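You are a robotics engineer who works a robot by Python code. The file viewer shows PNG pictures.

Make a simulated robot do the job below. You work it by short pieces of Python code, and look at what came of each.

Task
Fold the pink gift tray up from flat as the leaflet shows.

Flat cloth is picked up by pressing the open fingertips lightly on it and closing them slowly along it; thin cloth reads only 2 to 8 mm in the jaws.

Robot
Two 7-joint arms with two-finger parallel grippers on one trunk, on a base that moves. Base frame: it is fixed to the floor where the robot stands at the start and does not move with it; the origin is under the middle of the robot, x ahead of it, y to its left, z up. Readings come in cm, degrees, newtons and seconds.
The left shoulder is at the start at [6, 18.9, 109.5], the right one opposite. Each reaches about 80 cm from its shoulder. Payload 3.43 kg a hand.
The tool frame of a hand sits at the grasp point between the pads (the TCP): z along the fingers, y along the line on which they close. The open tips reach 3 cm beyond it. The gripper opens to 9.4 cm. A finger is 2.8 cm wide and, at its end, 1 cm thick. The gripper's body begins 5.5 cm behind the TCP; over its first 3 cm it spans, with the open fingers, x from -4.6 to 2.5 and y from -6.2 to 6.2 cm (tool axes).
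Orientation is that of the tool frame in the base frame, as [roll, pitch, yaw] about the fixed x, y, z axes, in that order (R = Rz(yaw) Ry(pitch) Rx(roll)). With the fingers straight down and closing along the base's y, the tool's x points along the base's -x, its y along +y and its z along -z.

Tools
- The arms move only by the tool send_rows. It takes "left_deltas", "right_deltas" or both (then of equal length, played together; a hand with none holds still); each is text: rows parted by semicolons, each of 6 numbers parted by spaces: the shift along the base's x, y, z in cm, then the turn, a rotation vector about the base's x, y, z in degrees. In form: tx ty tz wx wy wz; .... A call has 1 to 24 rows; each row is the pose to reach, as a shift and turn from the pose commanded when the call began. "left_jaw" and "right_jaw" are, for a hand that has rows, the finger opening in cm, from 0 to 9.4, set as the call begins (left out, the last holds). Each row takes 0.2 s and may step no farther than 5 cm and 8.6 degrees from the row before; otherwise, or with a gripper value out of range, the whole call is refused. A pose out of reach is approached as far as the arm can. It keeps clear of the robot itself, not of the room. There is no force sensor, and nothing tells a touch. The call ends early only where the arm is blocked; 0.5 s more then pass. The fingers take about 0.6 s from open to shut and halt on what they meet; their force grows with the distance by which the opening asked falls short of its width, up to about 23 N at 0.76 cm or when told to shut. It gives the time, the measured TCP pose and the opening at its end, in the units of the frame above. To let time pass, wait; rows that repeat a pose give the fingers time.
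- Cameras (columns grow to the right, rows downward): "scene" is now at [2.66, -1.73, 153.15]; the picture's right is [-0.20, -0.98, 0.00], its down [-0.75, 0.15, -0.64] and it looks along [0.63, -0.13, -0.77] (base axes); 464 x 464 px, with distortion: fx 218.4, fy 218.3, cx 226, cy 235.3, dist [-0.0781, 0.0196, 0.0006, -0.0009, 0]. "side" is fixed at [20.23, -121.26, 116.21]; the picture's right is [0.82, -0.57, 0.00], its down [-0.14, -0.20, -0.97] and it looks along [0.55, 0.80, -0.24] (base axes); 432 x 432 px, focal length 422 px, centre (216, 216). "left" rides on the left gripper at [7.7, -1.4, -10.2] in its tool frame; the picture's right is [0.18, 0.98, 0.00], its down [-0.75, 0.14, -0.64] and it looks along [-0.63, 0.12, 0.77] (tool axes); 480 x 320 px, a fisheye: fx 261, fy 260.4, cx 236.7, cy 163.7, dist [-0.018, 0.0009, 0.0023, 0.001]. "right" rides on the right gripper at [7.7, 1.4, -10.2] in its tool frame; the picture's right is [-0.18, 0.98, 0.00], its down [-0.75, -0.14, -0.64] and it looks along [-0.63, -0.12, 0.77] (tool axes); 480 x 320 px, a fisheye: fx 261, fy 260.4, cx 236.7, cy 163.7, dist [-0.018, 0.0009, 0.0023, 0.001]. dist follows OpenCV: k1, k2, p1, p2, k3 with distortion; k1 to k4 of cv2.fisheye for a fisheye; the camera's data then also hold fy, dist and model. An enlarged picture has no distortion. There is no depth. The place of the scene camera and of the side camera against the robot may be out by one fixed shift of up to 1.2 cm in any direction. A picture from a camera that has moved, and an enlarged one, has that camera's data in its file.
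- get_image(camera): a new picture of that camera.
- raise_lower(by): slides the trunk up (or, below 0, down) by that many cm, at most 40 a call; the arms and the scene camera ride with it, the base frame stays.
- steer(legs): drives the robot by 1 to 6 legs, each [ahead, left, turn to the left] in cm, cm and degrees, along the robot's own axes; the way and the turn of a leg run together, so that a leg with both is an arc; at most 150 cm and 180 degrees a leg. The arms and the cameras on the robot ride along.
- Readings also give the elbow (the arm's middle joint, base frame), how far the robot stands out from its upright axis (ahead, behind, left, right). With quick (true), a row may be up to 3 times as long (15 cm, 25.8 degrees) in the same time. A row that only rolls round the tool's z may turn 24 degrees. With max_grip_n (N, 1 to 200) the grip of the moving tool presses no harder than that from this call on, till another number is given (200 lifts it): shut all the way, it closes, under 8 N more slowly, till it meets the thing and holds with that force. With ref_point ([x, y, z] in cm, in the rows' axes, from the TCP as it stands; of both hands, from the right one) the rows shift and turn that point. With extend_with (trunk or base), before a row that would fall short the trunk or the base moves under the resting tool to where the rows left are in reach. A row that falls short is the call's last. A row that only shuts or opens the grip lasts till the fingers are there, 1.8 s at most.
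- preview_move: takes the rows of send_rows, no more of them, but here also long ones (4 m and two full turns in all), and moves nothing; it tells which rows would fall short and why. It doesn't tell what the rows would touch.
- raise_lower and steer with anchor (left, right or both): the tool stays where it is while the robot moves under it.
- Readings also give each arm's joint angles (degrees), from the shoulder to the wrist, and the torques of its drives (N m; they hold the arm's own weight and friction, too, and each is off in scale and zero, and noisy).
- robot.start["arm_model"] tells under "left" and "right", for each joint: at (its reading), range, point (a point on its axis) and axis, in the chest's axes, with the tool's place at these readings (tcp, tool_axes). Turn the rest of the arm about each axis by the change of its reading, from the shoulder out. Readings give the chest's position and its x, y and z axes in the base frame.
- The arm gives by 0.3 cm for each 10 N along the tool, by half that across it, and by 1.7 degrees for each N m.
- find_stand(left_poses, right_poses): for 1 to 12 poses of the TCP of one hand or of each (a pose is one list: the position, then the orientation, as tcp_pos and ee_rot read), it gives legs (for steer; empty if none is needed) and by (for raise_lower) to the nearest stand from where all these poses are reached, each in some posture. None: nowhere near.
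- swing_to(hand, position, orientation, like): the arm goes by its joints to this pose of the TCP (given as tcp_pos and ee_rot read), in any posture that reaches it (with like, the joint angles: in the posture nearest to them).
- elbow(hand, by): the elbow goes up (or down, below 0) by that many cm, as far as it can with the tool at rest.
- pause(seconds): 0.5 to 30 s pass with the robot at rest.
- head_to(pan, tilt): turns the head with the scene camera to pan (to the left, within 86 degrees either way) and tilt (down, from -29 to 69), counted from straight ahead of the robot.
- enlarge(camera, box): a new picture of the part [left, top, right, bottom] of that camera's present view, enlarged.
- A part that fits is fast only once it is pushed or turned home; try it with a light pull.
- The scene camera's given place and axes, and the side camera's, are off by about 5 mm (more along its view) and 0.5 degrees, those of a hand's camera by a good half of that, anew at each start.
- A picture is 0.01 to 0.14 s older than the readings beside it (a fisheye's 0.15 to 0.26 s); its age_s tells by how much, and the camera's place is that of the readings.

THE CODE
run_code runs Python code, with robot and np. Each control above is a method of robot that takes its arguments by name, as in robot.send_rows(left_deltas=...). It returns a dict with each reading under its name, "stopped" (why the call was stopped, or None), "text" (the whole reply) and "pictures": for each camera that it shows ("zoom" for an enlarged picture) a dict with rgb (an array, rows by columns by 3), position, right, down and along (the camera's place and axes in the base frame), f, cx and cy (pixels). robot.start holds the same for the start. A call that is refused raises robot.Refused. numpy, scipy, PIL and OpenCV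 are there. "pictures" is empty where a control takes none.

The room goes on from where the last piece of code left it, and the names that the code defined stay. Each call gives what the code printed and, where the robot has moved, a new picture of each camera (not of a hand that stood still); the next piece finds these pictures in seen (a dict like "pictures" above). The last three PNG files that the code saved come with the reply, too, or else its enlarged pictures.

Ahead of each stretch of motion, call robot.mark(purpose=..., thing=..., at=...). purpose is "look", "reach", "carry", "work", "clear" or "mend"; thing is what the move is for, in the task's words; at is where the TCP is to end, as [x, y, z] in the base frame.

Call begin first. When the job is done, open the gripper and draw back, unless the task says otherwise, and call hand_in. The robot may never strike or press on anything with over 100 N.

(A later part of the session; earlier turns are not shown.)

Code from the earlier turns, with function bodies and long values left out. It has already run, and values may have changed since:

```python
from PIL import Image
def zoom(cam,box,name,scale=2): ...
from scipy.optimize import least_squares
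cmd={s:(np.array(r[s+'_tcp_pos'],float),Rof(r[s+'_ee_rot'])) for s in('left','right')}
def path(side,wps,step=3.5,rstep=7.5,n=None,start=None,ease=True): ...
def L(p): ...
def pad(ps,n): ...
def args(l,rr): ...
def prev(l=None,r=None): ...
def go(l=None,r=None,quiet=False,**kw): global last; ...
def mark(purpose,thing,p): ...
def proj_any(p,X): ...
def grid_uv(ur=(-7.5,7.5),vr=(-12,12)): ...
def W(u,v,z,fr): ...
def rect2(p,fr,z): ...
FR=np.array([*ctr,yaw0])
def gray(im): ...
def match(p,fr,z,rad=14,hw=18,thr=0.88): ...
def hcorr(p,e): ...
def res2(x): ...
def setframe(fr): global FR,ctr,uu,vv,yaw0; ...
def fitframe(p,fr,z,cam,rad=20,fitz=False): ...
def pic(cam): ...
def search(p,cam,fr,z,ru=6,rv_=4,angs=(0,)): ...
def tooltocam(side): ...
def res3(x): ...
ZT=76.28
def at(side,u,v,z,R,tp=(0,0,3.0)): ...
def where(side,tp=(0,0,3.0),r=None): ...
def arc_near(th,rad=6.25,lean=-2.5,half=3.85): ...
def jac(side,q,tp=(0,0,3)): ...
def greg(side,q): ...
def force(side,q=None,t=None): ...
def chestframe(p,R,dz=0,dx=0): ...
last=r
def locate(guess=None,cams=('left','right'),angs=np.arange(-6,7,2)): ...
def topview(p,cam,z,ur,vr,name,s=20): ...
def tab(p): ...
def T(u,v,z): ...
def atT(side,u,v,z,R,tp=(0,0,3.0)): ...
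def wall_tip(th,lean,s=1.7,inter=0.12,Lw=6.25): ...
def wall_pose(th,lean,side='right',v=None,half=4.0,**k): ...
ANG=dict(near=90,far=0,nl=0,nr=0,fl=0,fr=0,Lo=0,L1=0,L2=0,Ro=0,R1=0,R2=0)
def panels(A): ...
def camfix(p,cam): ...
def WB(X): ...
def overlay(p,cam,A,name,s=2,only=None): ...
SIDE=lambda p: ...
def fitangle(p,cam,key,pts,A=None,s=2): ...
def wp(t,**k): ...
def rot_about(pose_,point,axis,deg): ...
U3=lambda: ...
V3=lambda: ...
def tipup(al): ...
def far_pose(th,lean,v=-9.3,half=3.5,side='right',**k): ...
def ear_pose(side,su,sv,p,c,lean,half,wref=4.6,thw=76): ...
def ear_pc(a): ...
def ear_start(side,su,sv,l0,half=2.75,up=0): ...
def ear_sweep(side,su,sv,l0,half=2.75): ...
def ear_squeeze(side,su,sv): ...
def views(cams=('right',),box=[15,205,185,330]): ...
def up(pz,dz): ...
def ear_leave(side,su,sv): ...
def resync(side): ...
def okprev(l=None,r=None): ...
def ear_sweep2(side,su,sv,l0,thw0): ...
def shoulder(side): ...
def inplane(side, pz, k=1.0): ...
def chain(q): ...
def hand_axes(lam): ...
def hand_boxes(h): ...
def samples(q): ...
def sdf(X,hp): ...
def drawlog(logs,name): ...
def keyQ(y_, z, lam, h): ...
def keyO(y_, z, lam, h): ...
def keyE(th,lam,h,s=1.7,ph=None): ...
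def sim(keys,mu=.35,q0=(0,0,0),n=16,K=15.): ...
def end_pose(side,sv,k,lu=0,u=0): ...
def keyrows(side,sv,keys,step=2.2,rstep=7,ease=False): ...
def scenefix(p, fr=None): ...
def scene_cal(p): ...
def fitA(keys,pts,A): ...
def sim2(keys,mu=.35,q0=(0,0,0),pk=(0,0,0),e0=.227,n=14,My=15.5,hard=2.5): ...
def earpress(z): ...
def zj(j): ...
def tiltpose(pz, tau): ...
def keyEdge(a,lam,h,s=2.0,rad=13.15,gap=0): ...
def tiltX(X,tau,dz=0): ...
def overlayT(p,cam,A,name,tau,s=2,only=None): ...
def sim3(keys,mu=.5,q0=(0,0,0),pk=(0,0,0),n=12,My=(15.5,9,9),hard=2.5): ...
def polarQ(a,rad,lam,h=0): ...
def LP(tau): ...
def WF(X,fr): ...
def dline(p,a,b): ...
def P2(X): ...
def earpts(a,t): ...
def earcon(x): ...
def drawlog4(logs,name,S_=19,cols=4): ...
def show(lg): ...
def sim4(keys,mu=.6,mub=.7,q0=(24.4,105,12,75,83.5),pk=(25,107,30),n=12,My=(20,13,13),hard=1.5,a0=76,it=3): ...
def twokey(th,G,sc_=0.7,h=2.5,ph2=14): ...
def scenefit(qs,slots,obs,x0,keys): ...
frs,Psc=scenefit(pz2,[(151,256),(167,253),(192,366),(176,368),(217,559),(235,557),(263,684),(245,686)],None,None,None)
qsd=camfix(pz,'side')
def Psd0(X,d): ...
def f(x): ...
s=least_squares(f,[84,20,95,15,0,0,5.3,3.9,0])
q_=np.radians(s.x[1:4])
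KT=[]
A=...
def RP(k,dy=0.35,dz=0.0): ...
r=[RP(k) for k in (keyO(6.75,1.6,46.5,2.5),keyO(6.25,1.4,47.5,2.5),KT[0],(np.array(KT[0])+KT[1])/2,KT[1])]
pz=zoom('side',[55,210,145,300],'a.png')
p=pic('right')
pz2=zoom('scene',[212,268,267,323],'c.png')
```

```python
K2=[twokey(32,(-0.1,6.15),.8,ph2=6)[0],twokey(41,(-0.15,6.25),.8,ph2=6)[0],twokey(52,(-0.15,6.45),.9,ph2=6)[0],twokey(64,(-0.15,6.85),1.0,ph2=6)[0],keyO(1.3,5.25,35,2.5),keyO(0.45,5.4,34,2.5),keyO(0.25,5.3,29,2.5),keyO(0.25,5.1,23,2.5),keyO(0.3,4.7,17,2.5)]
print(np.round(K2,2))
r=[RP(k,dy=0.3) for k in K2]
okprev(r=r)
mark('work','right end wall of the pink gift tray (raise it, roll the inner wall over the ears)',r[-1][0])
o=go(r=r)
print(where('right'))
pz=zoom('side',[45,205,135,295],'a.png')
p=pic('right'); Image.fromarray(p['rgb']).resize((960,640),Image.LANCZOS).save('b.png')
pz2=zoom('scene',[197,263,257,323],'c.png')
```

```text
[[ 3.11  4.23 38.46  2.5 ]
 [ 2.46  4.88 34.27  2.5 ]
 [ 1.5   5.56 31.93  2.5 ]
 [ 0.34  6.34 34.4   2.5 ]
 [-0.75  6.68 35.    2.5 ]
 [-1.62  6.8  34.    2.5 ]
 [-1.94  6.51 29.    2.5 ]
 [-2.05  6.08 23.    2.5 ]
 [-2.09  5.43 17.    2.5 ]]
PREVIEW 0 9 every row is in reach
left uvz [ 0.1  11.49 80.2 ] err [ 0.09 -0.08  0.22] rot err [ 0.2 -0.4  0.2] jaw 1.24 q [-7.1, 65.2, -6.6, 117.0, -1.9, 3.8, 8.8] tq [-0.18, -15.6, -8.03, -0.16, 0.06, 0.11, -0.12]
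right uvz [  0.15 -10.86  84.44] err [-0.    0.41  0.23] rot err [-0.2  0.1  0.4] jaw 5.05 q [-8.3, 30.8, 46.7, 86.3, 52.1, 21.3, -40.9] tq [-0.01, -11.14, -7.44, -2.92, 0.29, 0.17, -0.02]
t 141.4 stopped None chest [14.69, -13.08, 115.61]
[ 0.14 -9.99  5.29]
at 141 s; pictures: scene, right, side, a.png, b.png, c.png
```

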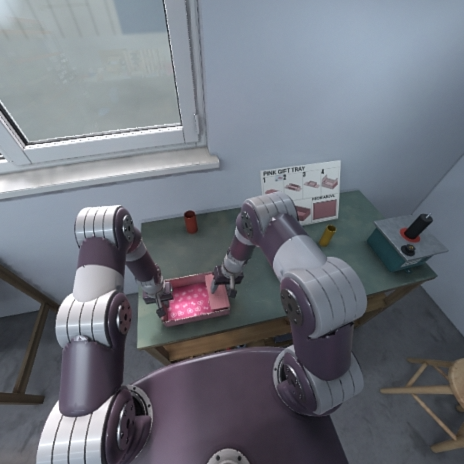

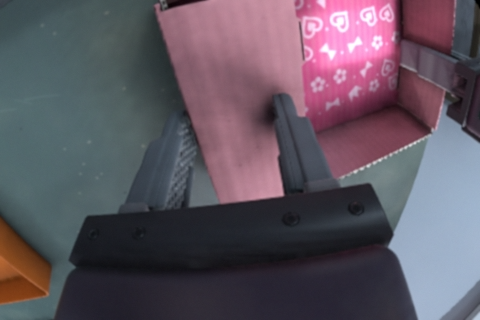

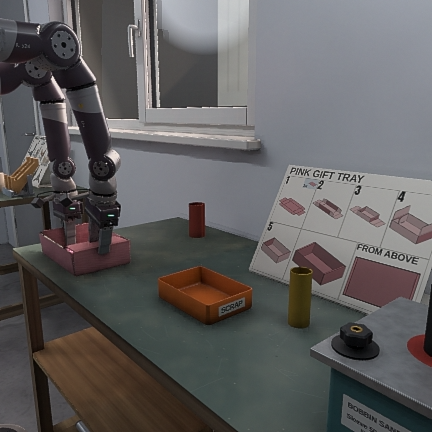

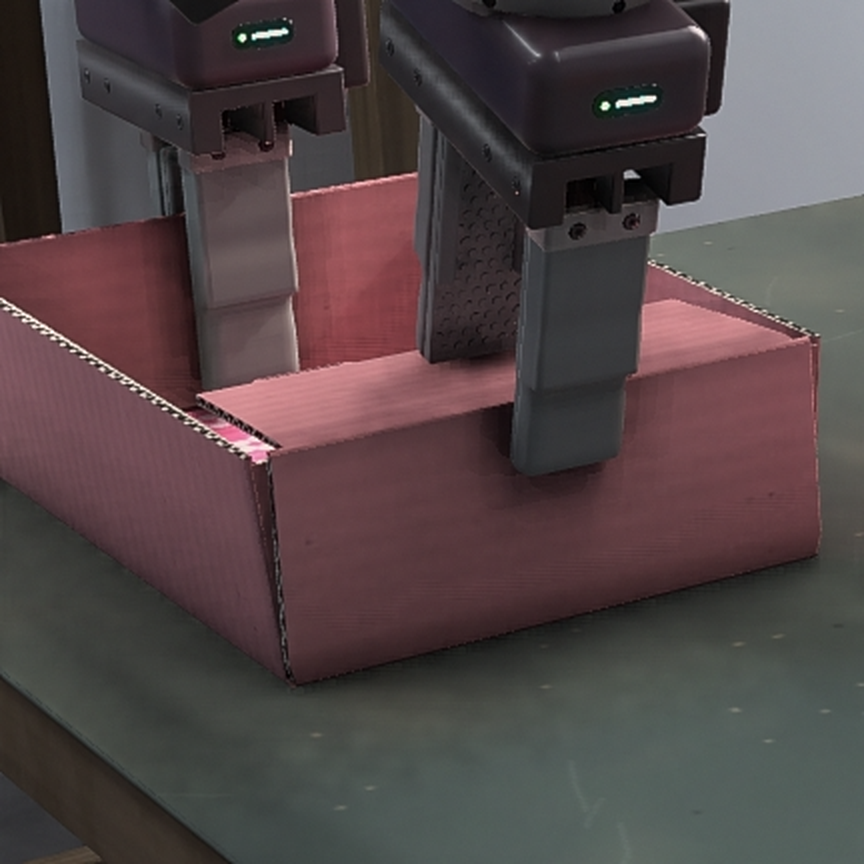

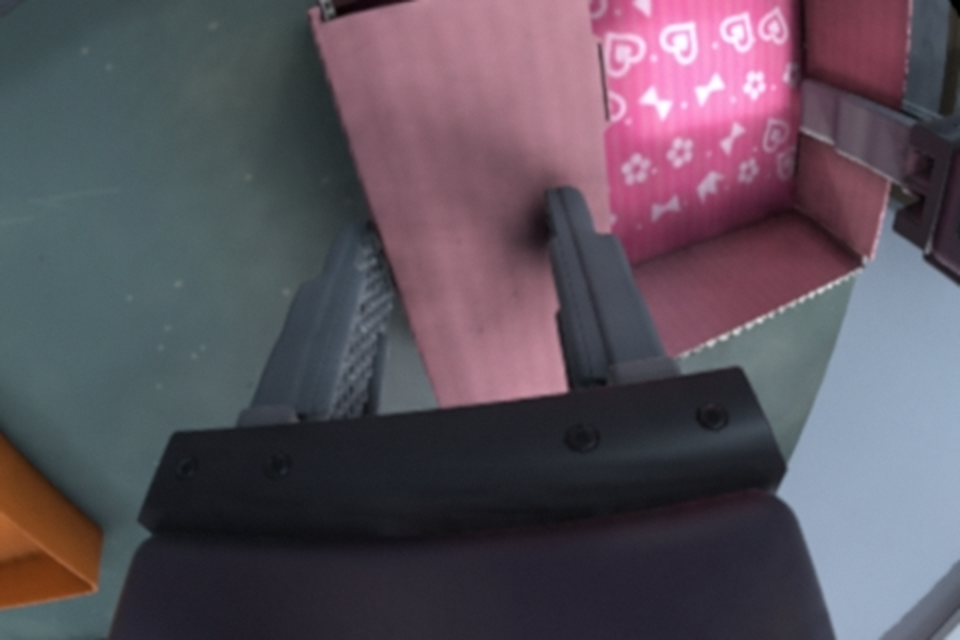

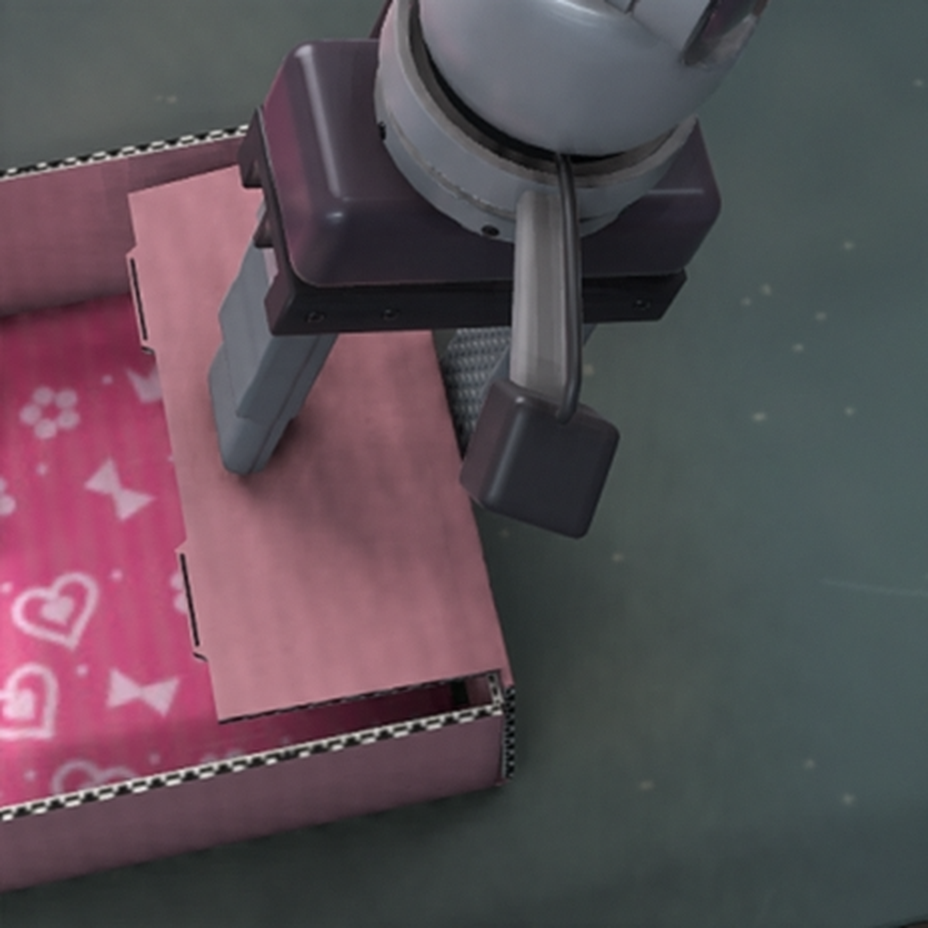

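```python
r=path('right',[RP(k,dy=0.35) for k in (keyO(0.3,3.5,13,2.5),keyO(0.35,2.2,9,2.5))],n=4)
okprev(r=r)
mark('work','right inner wall of the pink gift tray (turn it down inside)',r[-1][0])
o=go(r=r)
print(where('right'))
pz=zoom('side',[45,205,135,295],'a.png')
p=pic('right'); Image.fromarray(p['rgb']).resize((960,640),Image.LANCZOS).save('b.png')
pz2=zoom('scene',[197,263,257,323],'c.png')
```

```text
PREVIEW 0 4 every row is in reach
left uvz [ 0.1  11.47 80.2 ] err [ 0.09 -0.11  0.22] rot err [ 0.1 -0.4  0.1] jaw 1.24 q [-7.1, 65.2, -6.5, 117.1, -2.0, 3.7, 8.8] tq [-0.05, -15.98, -7.59, 0.24, 0.11, 0.02, 0.0]
right uvz [  0.13 -10.42  81.71] err [-0.02  0.45  0.25] rot err [-0.2  0.1  0.4] jaw 5.05 q [-13.5, 40.4, 37.4, 89.6, 39.8, 13.5, -25.0] tq [0.61, -11.55, -6.45, -1.8, 0.02, 0.02, -0.03]
t 142.6 stopped None chest [14.7, -13.08, 115.61]
[ 0.12 -9.97  2.47]
at 143 s; pictures: scene, right, side, a.png, b.png, c.png
```

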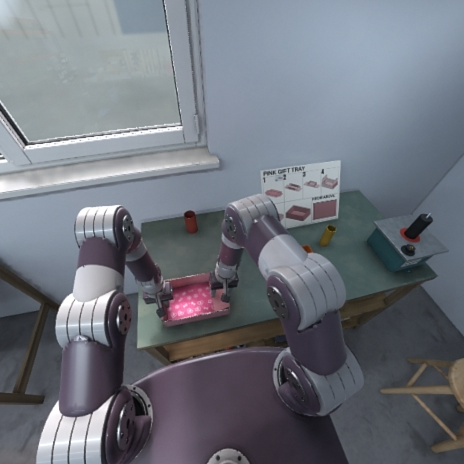

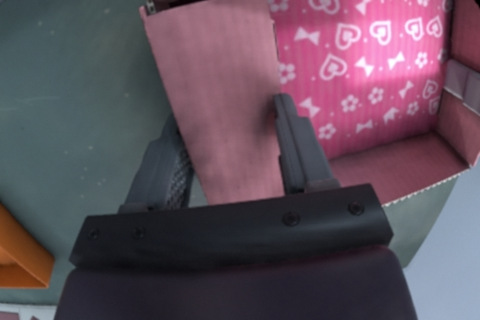

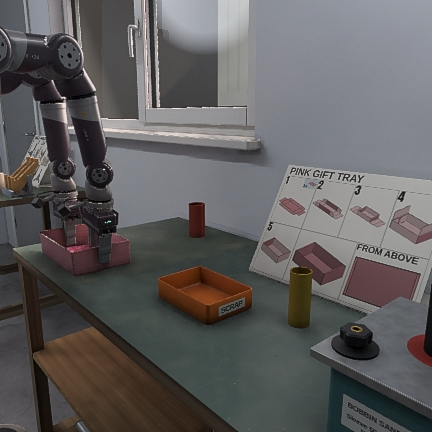

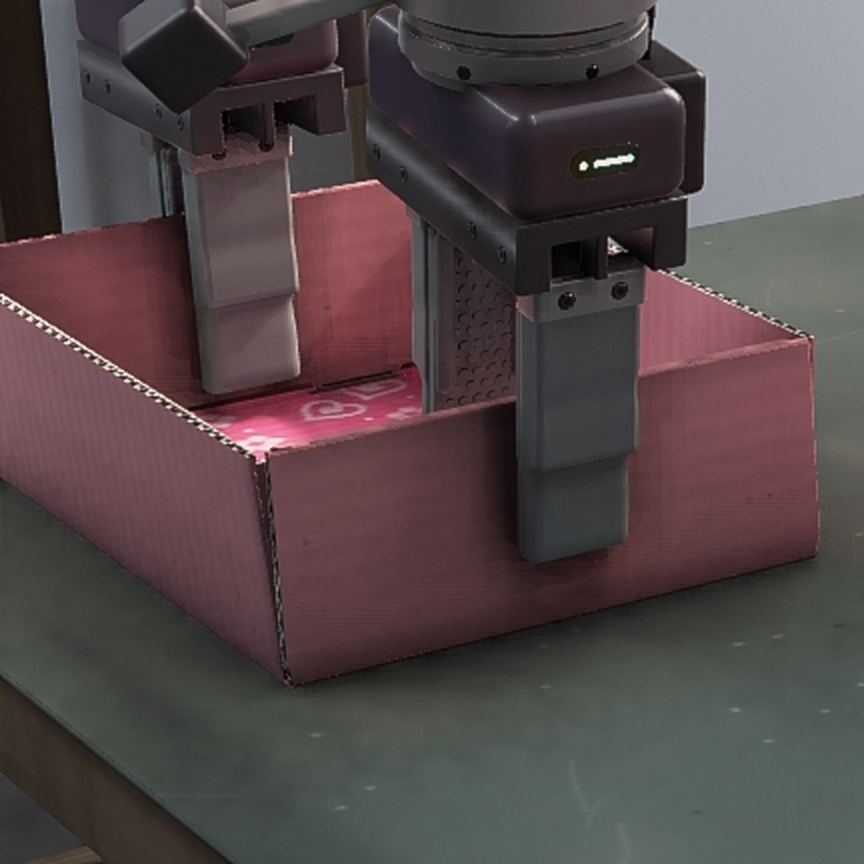

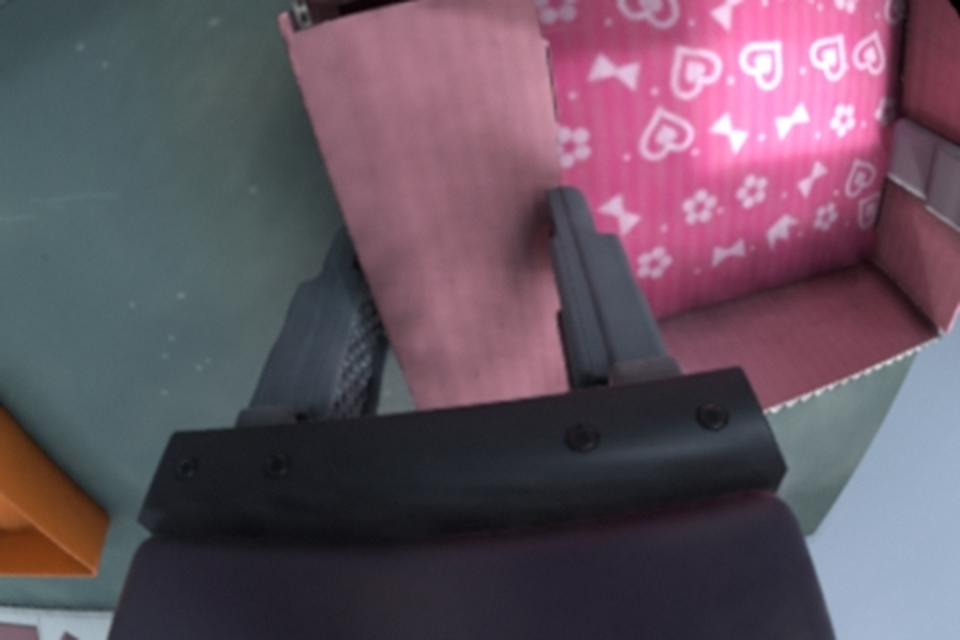

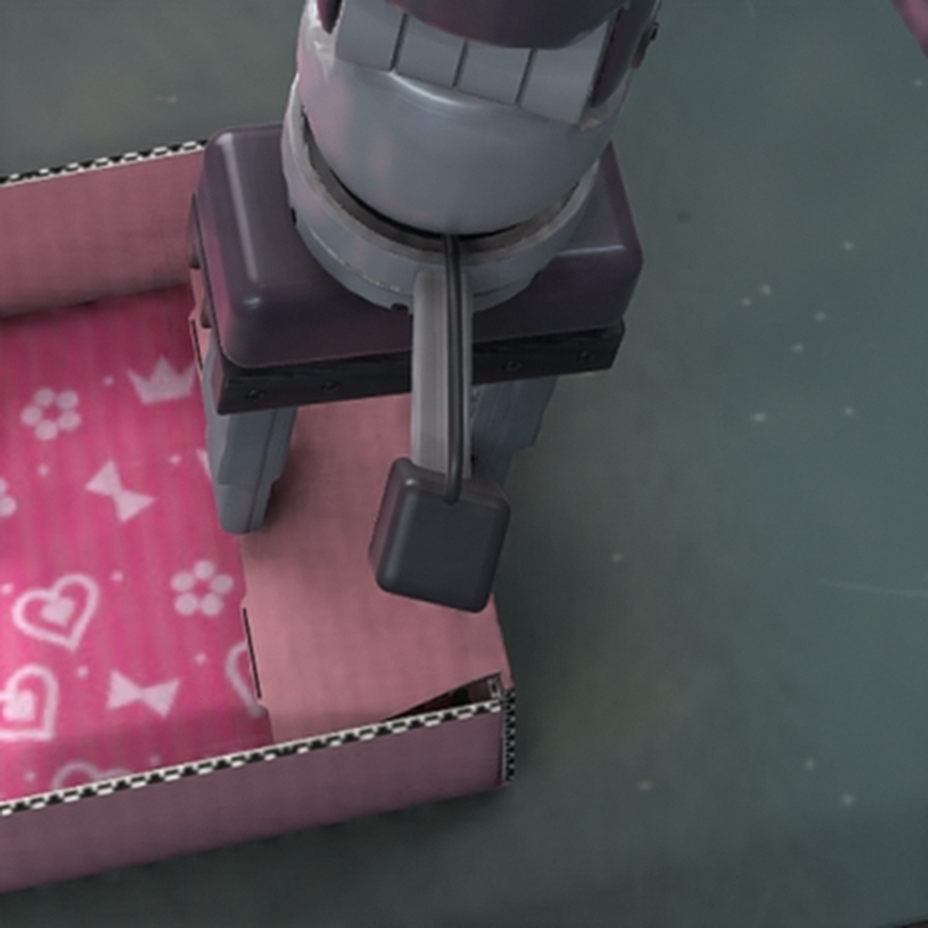

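```python
r=[RP(k,dy=0.35) for k in ([-1.75,2.3,5,0],[-1.3,1.9,0.5,0],[-0.95,1.5,-4,0],[-0.75,1.25,-7,0])]
okprev(r=r)
mark('work','right inner wall of the pink gift tray (fingertip to its foot)',r[-1][0])
o=go(r=r,right_jaw=4.1,max_grip_n=8)
print(where('right'))
pz=zoom('side',[45,205,135,295],'a.png')
p=pic('right'); Image.fromarray(p['rgb']).resize((960,640),Image.LANCZOS).save('b.png')
pz2=zoom('scene',[197,263,257,323],'c.png')
```

```text
PREVIEW 0 4 every row is in reach
left uvz [ 0.09 11.44 80.2 ] err [ 0.08 -0.13  0.22] rot err [ 0.  -0.5  0.1] jaw 1.24 q [-7.1, 65.0, -5.9, 116.8, -1.6, 3.5, 8.3] tq [0.52, -15.3, -7.46, -0.34, 0.48, 0.19, -0.27]
right uvz [ -0.14 -10.99  80.4 ] err [-0.28  0.42  0.26] rot err [0.3 0.2 0.1] jaw 4.12 q [-21.0, 53.6, 17.8, 98.0, -25.7, 14.5, 46.8] tq [0.22, -12.86, -7.02, -1.85, -0.01, 0.42, -0.04]
t 144.1 stopped None chest [14.71, -13.04, 115.64]
[ -0.15 -11.34   1.14]
at 144 s; pictures: scene, right, side, a.png, b.png, c.png
```

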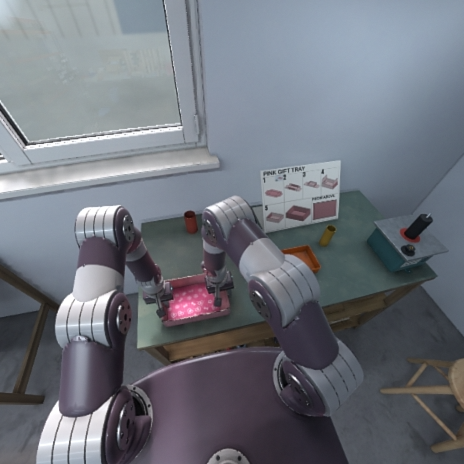

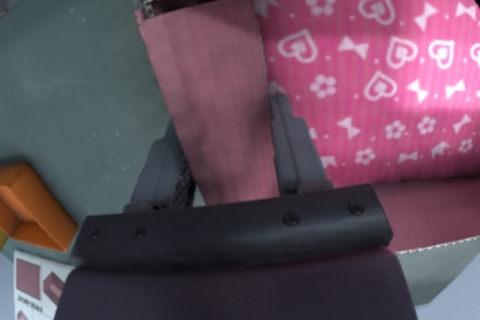

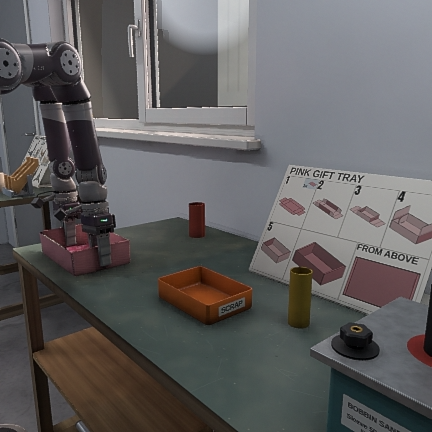

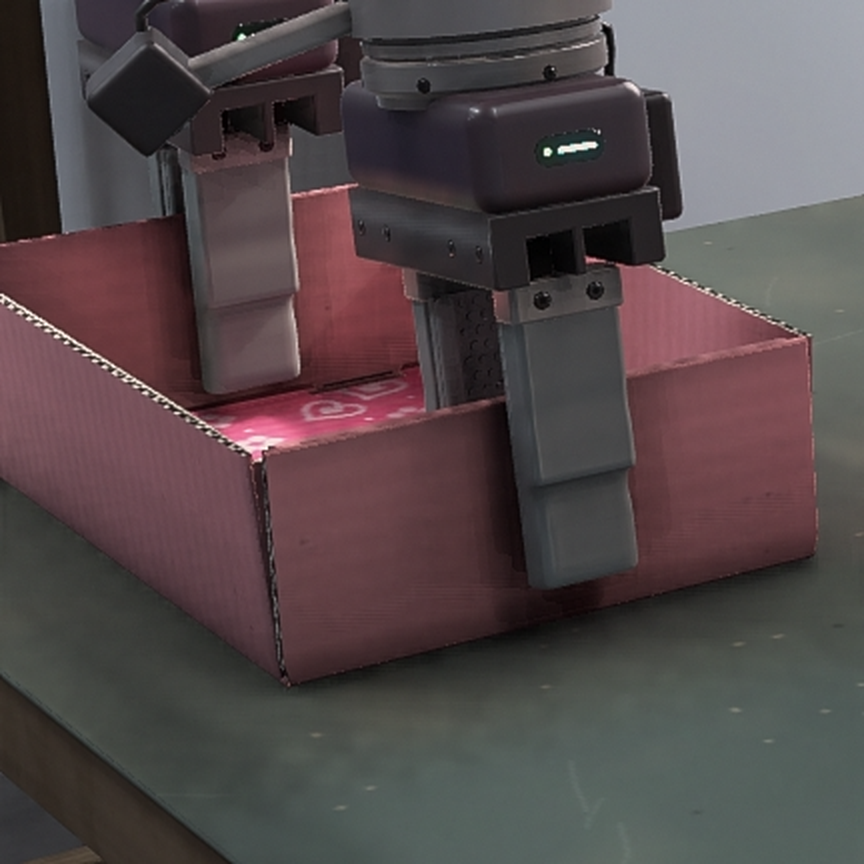

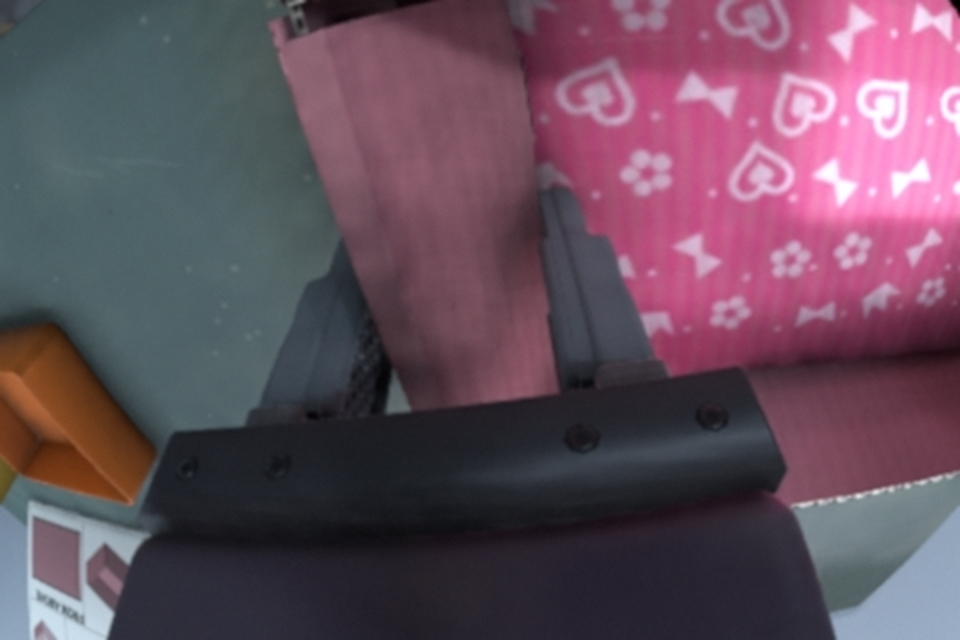

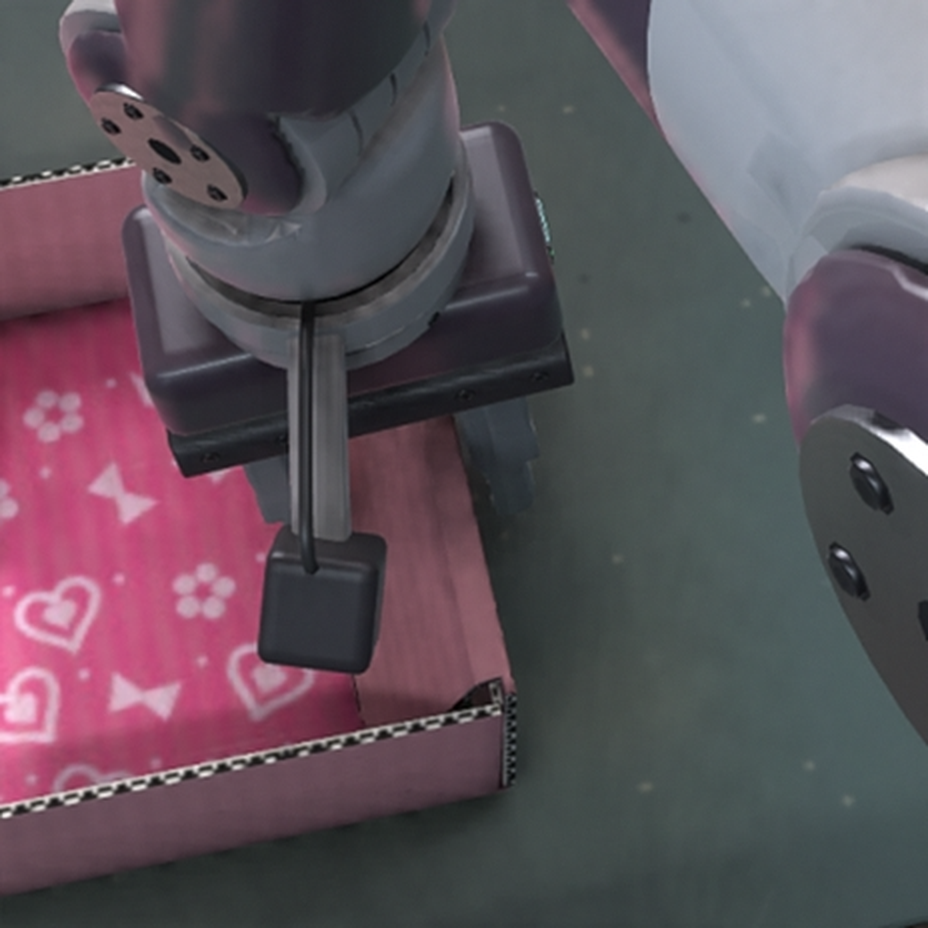

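```python
r=[RP([0.12,1.36,-7,0],dy=0.35)]*3
okprev(r=r)
mark('work','right inner wall of the pink gift tray (press it out against the ears)',r[-1][0])
o=go(r=r,right_jaw=0,max_grip_n=30)
print(where('right'))
pz=zoom('side',[45,205,135,295],'a.png')
zoom('right',[130,0,330,200],'b.png')
pz2=zoom('scene',[197,263,257,323],'c.png')
```

```text
PREVIEW 0 3 every row is in reach
left uvz [8.000e-02 1.153e+01 8.016e+01] err [ 0.07 -0.04  0.18] rot err [ 0.1 -0.5  0.2] jaw 1.24 q [-7.0, 65.0, -5.9, 116.8, -1.9, 3.6, 8.5] tq [-1.27, -16.02, -7.79, -0.07, 0.25, -0.23, -0.02]
right uvz [-6.000e-02 -1.195e+01  8.060e+01] err [-0.21  0.33  0.35] rot err [1.2 0.3 0.3] jaw 1.49 q [-19.2, 52.8, 18.1, 99.4, -25.9, 12.8, 45.1] tq [-0.93, -12.0, -6.89, -1.88, 0.15, -0.09, 0.06]
t 144.8 stopped None chest [14.68, -13.09, 115.65]
[ -0.07 -12.26   1.34]
at 145 s; pictures: scene, right, side, a.png, b.png, c.png
```

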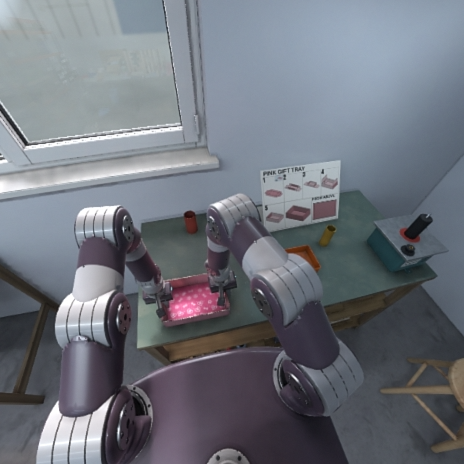

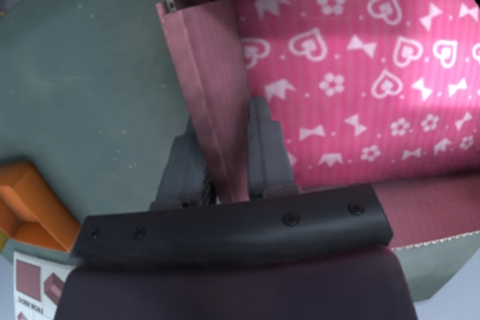

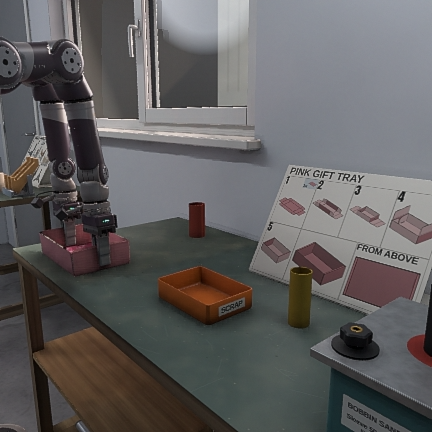

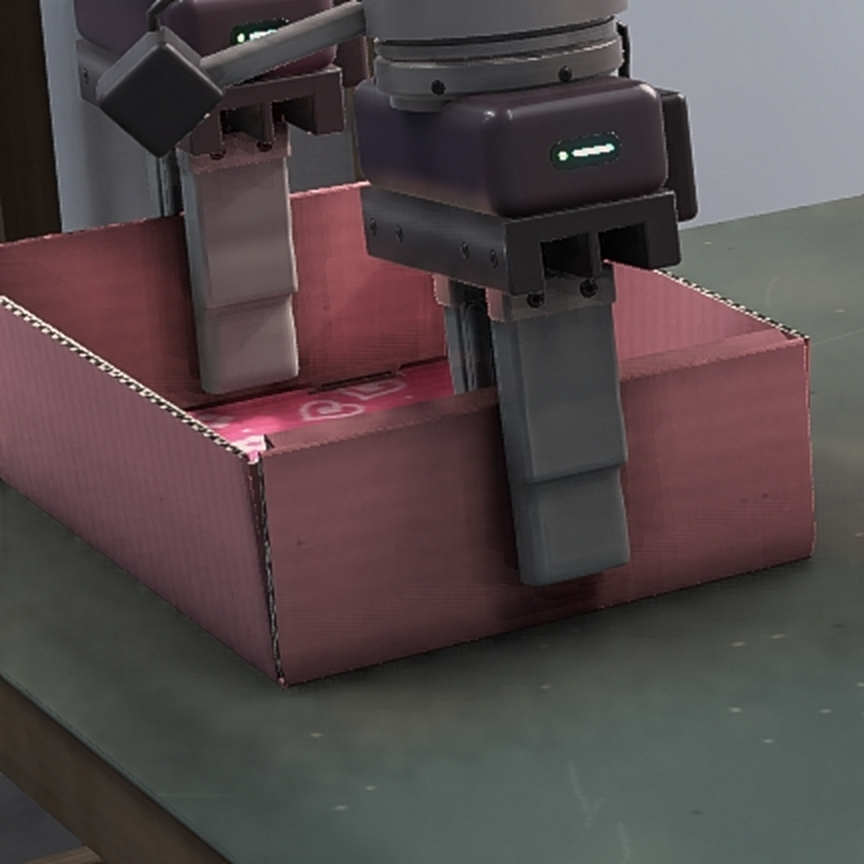

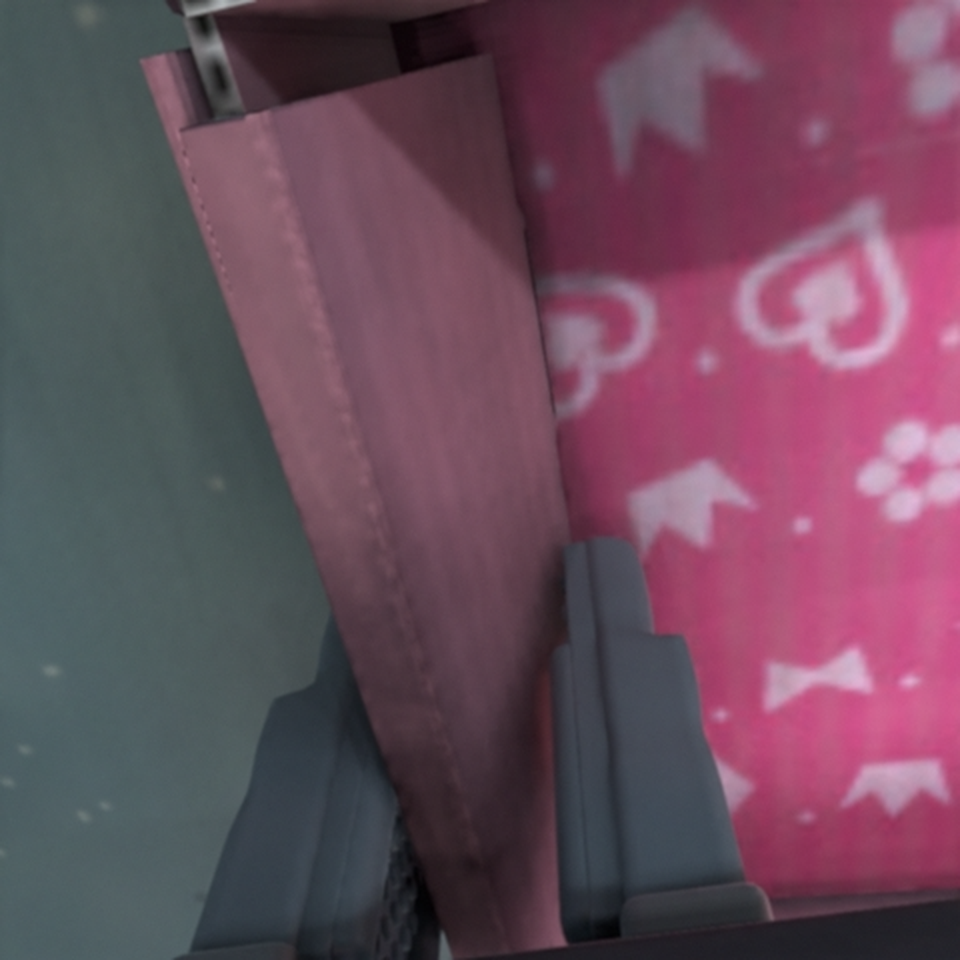

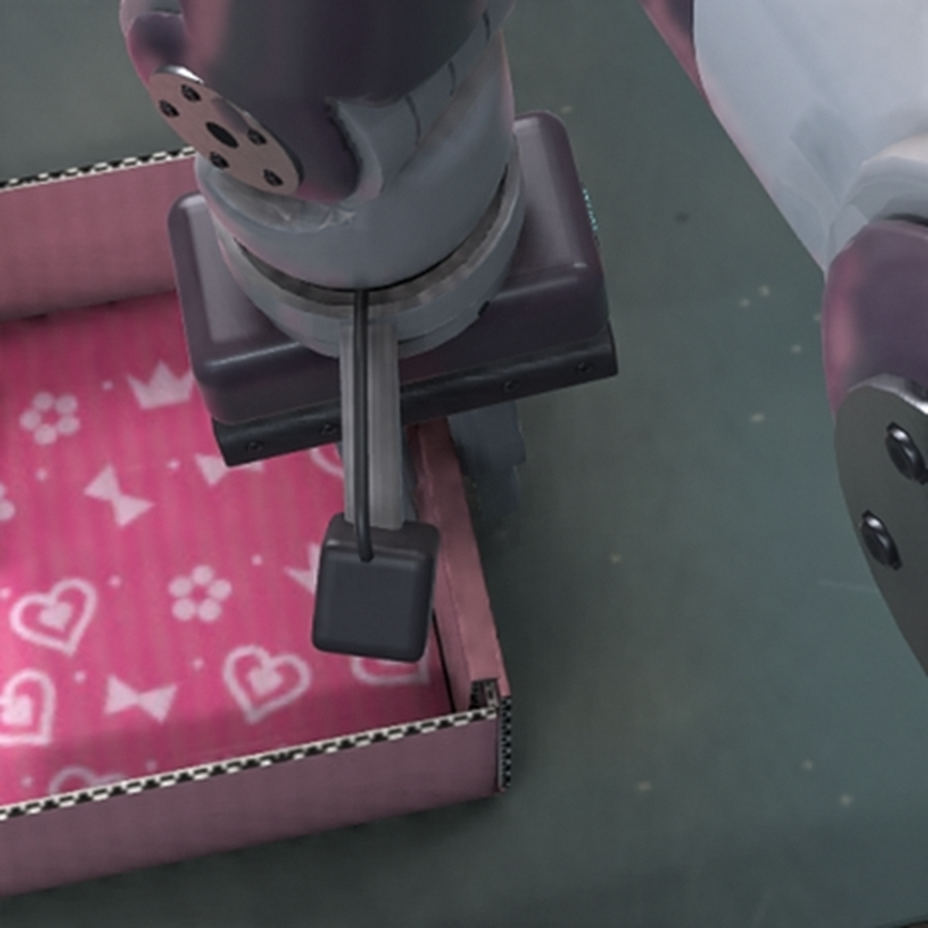

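```python
p=pic('left'); Image.fromarray(p['rgb']).resize((960,640),Image.LANCZOS).save('a.png')
zoom('scene',[215,292,240,317],'b.png')
zoom('side',[60,240,90,270],'c.png')
```

```text
at 145 s; pictures: a.png, b.png, c.png
```

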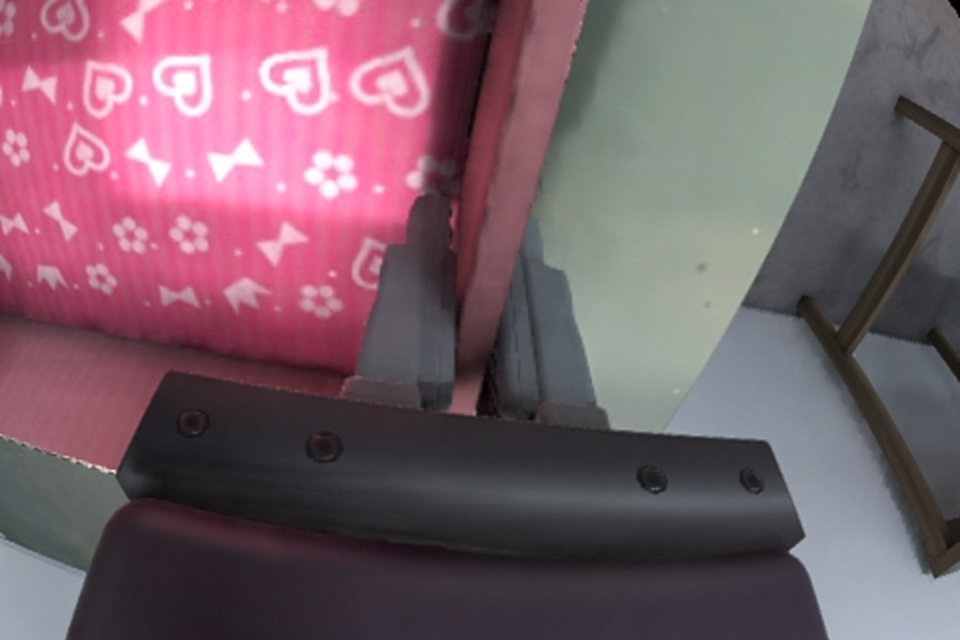

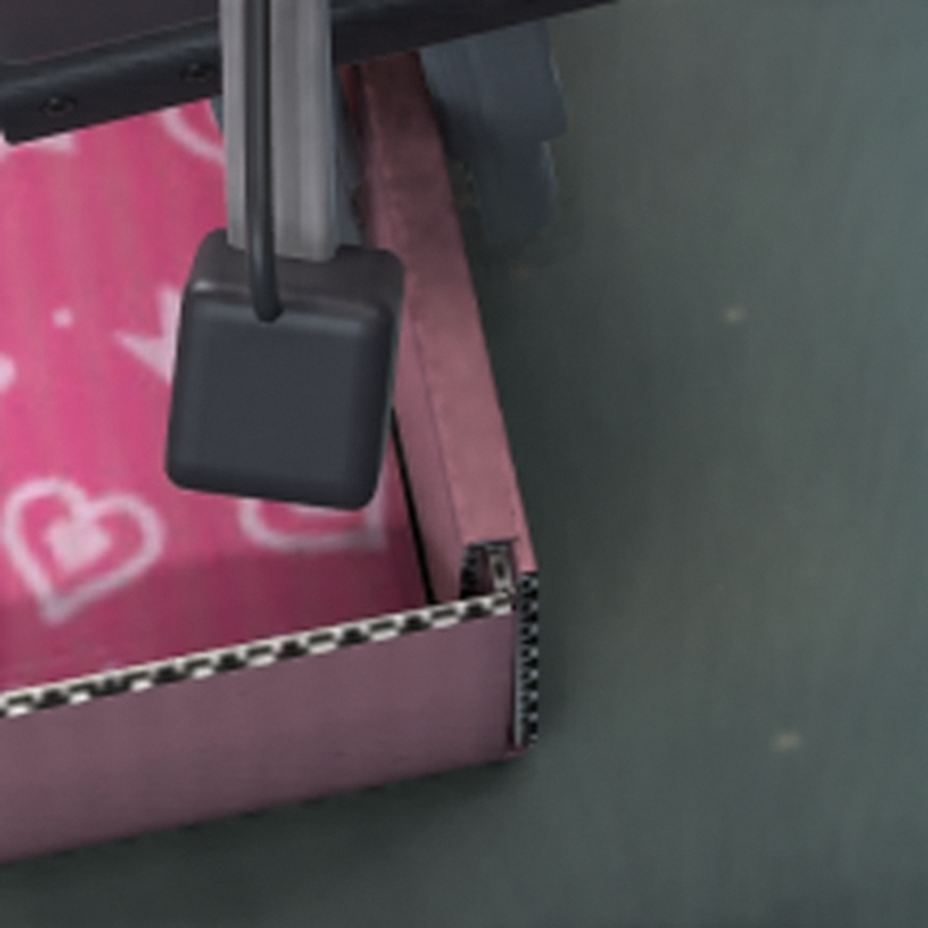

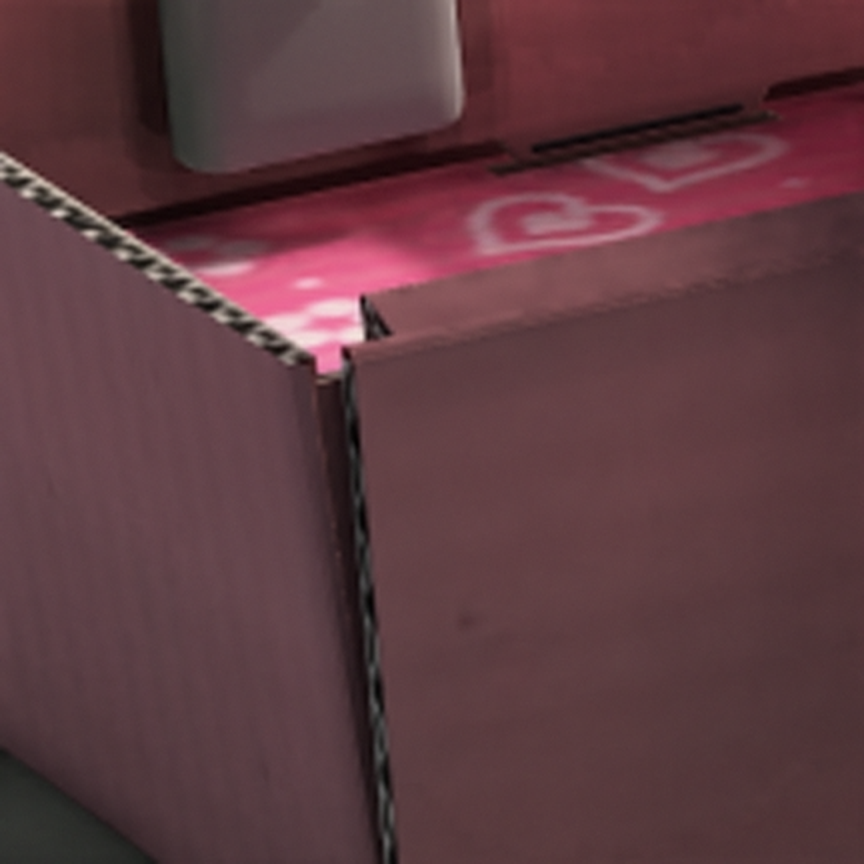

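```python
def rock(side,sv,deg,dh,dz,base=None):
    c=cmd[side] if base is None else base; p,R=c; h=last[side+'_opening']/2
    tip=p+R@[0,0,3.]; Aw=R[:,1]*np.sign(R[:,1]@V3()*sv); Pc=tip+h*Aw-R[:,2]*5.2
    p2,R2=rot_about(c,Pc,U3(),sv*deg); A2=R2[:,1]*np.sign(R2[:,1]@V3()*sv)
    return (p2-dh*A2+[0,0,dz],R2)
cl,cr=cmd['left'],cmd['right']
l=[rock('left',1,11*t,0.27*max(0,(t-.3)/.7),-0.35*t) for t in (.2,.45,.7,.9,1,1)]
r=[rock('right',-1,7*t,0.27*t,-0.35*t) for t in (.2,.45,.7,.9,1,1)]
for x in (l[-1],r[-1]): print((L(x[0]+x[1]@[0,0,3.])-[0,0,ZT]).round(2), np.degrees(np.arcsin(-x[1][:,2]@V3())).round(1))
okprev(l,r)
mark('work','inner walls of the pink gift tray (press the tabs into their slots)',r[-1][0])
o=go(l,r)
print(where('left'),where('right'))
zoom('side',[60,240,90,270],'a.png')
zoom('side',[30,205,140,315],'b.png')
zoom('scene',[150,250,260,360],'c.png')
```

```text
[1.000e-02 1.231e+01 2.800e-01] -11.0
[  0.15 -13.02   0.6 ] 14.0
PREVIEW 6 6 every row is in reach
left uvz [-1.000e-02  1.165e+01  8.014e+01] err [-0.02 -0.09  0.64] rot err [-2.3 -0.9  0.2] jaw 1.79 q [-11.7, 58.2, 9.0, 106.9, -51.7, 10.9, 62.7] tq [-0.64, -11.93, -6.35, -0.69, -0.17, 0.56, -0.11]
right uvz [ 8.000e-02 -1.197e+01  8.056e+01] err [-0.07  0.33  0.77] rot err [ 2.  -0.1  0.4] jaw 2.03 q [-22.4, 52.9, 20.9, 94.7, -35.7, 19.3, 57.2] tq [-0.83, -8.07, -4.11, -0.93, 0.43, 0.48, 0.03]
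t 146.1 stopped None chest [14.44, -13.28, 115.72]
[ 0.02 12.1   0.89] [  0.1  -12.59   1.35]
at 146 s; pictures: scene, right, left, side, a.png, b.png, c.png
```

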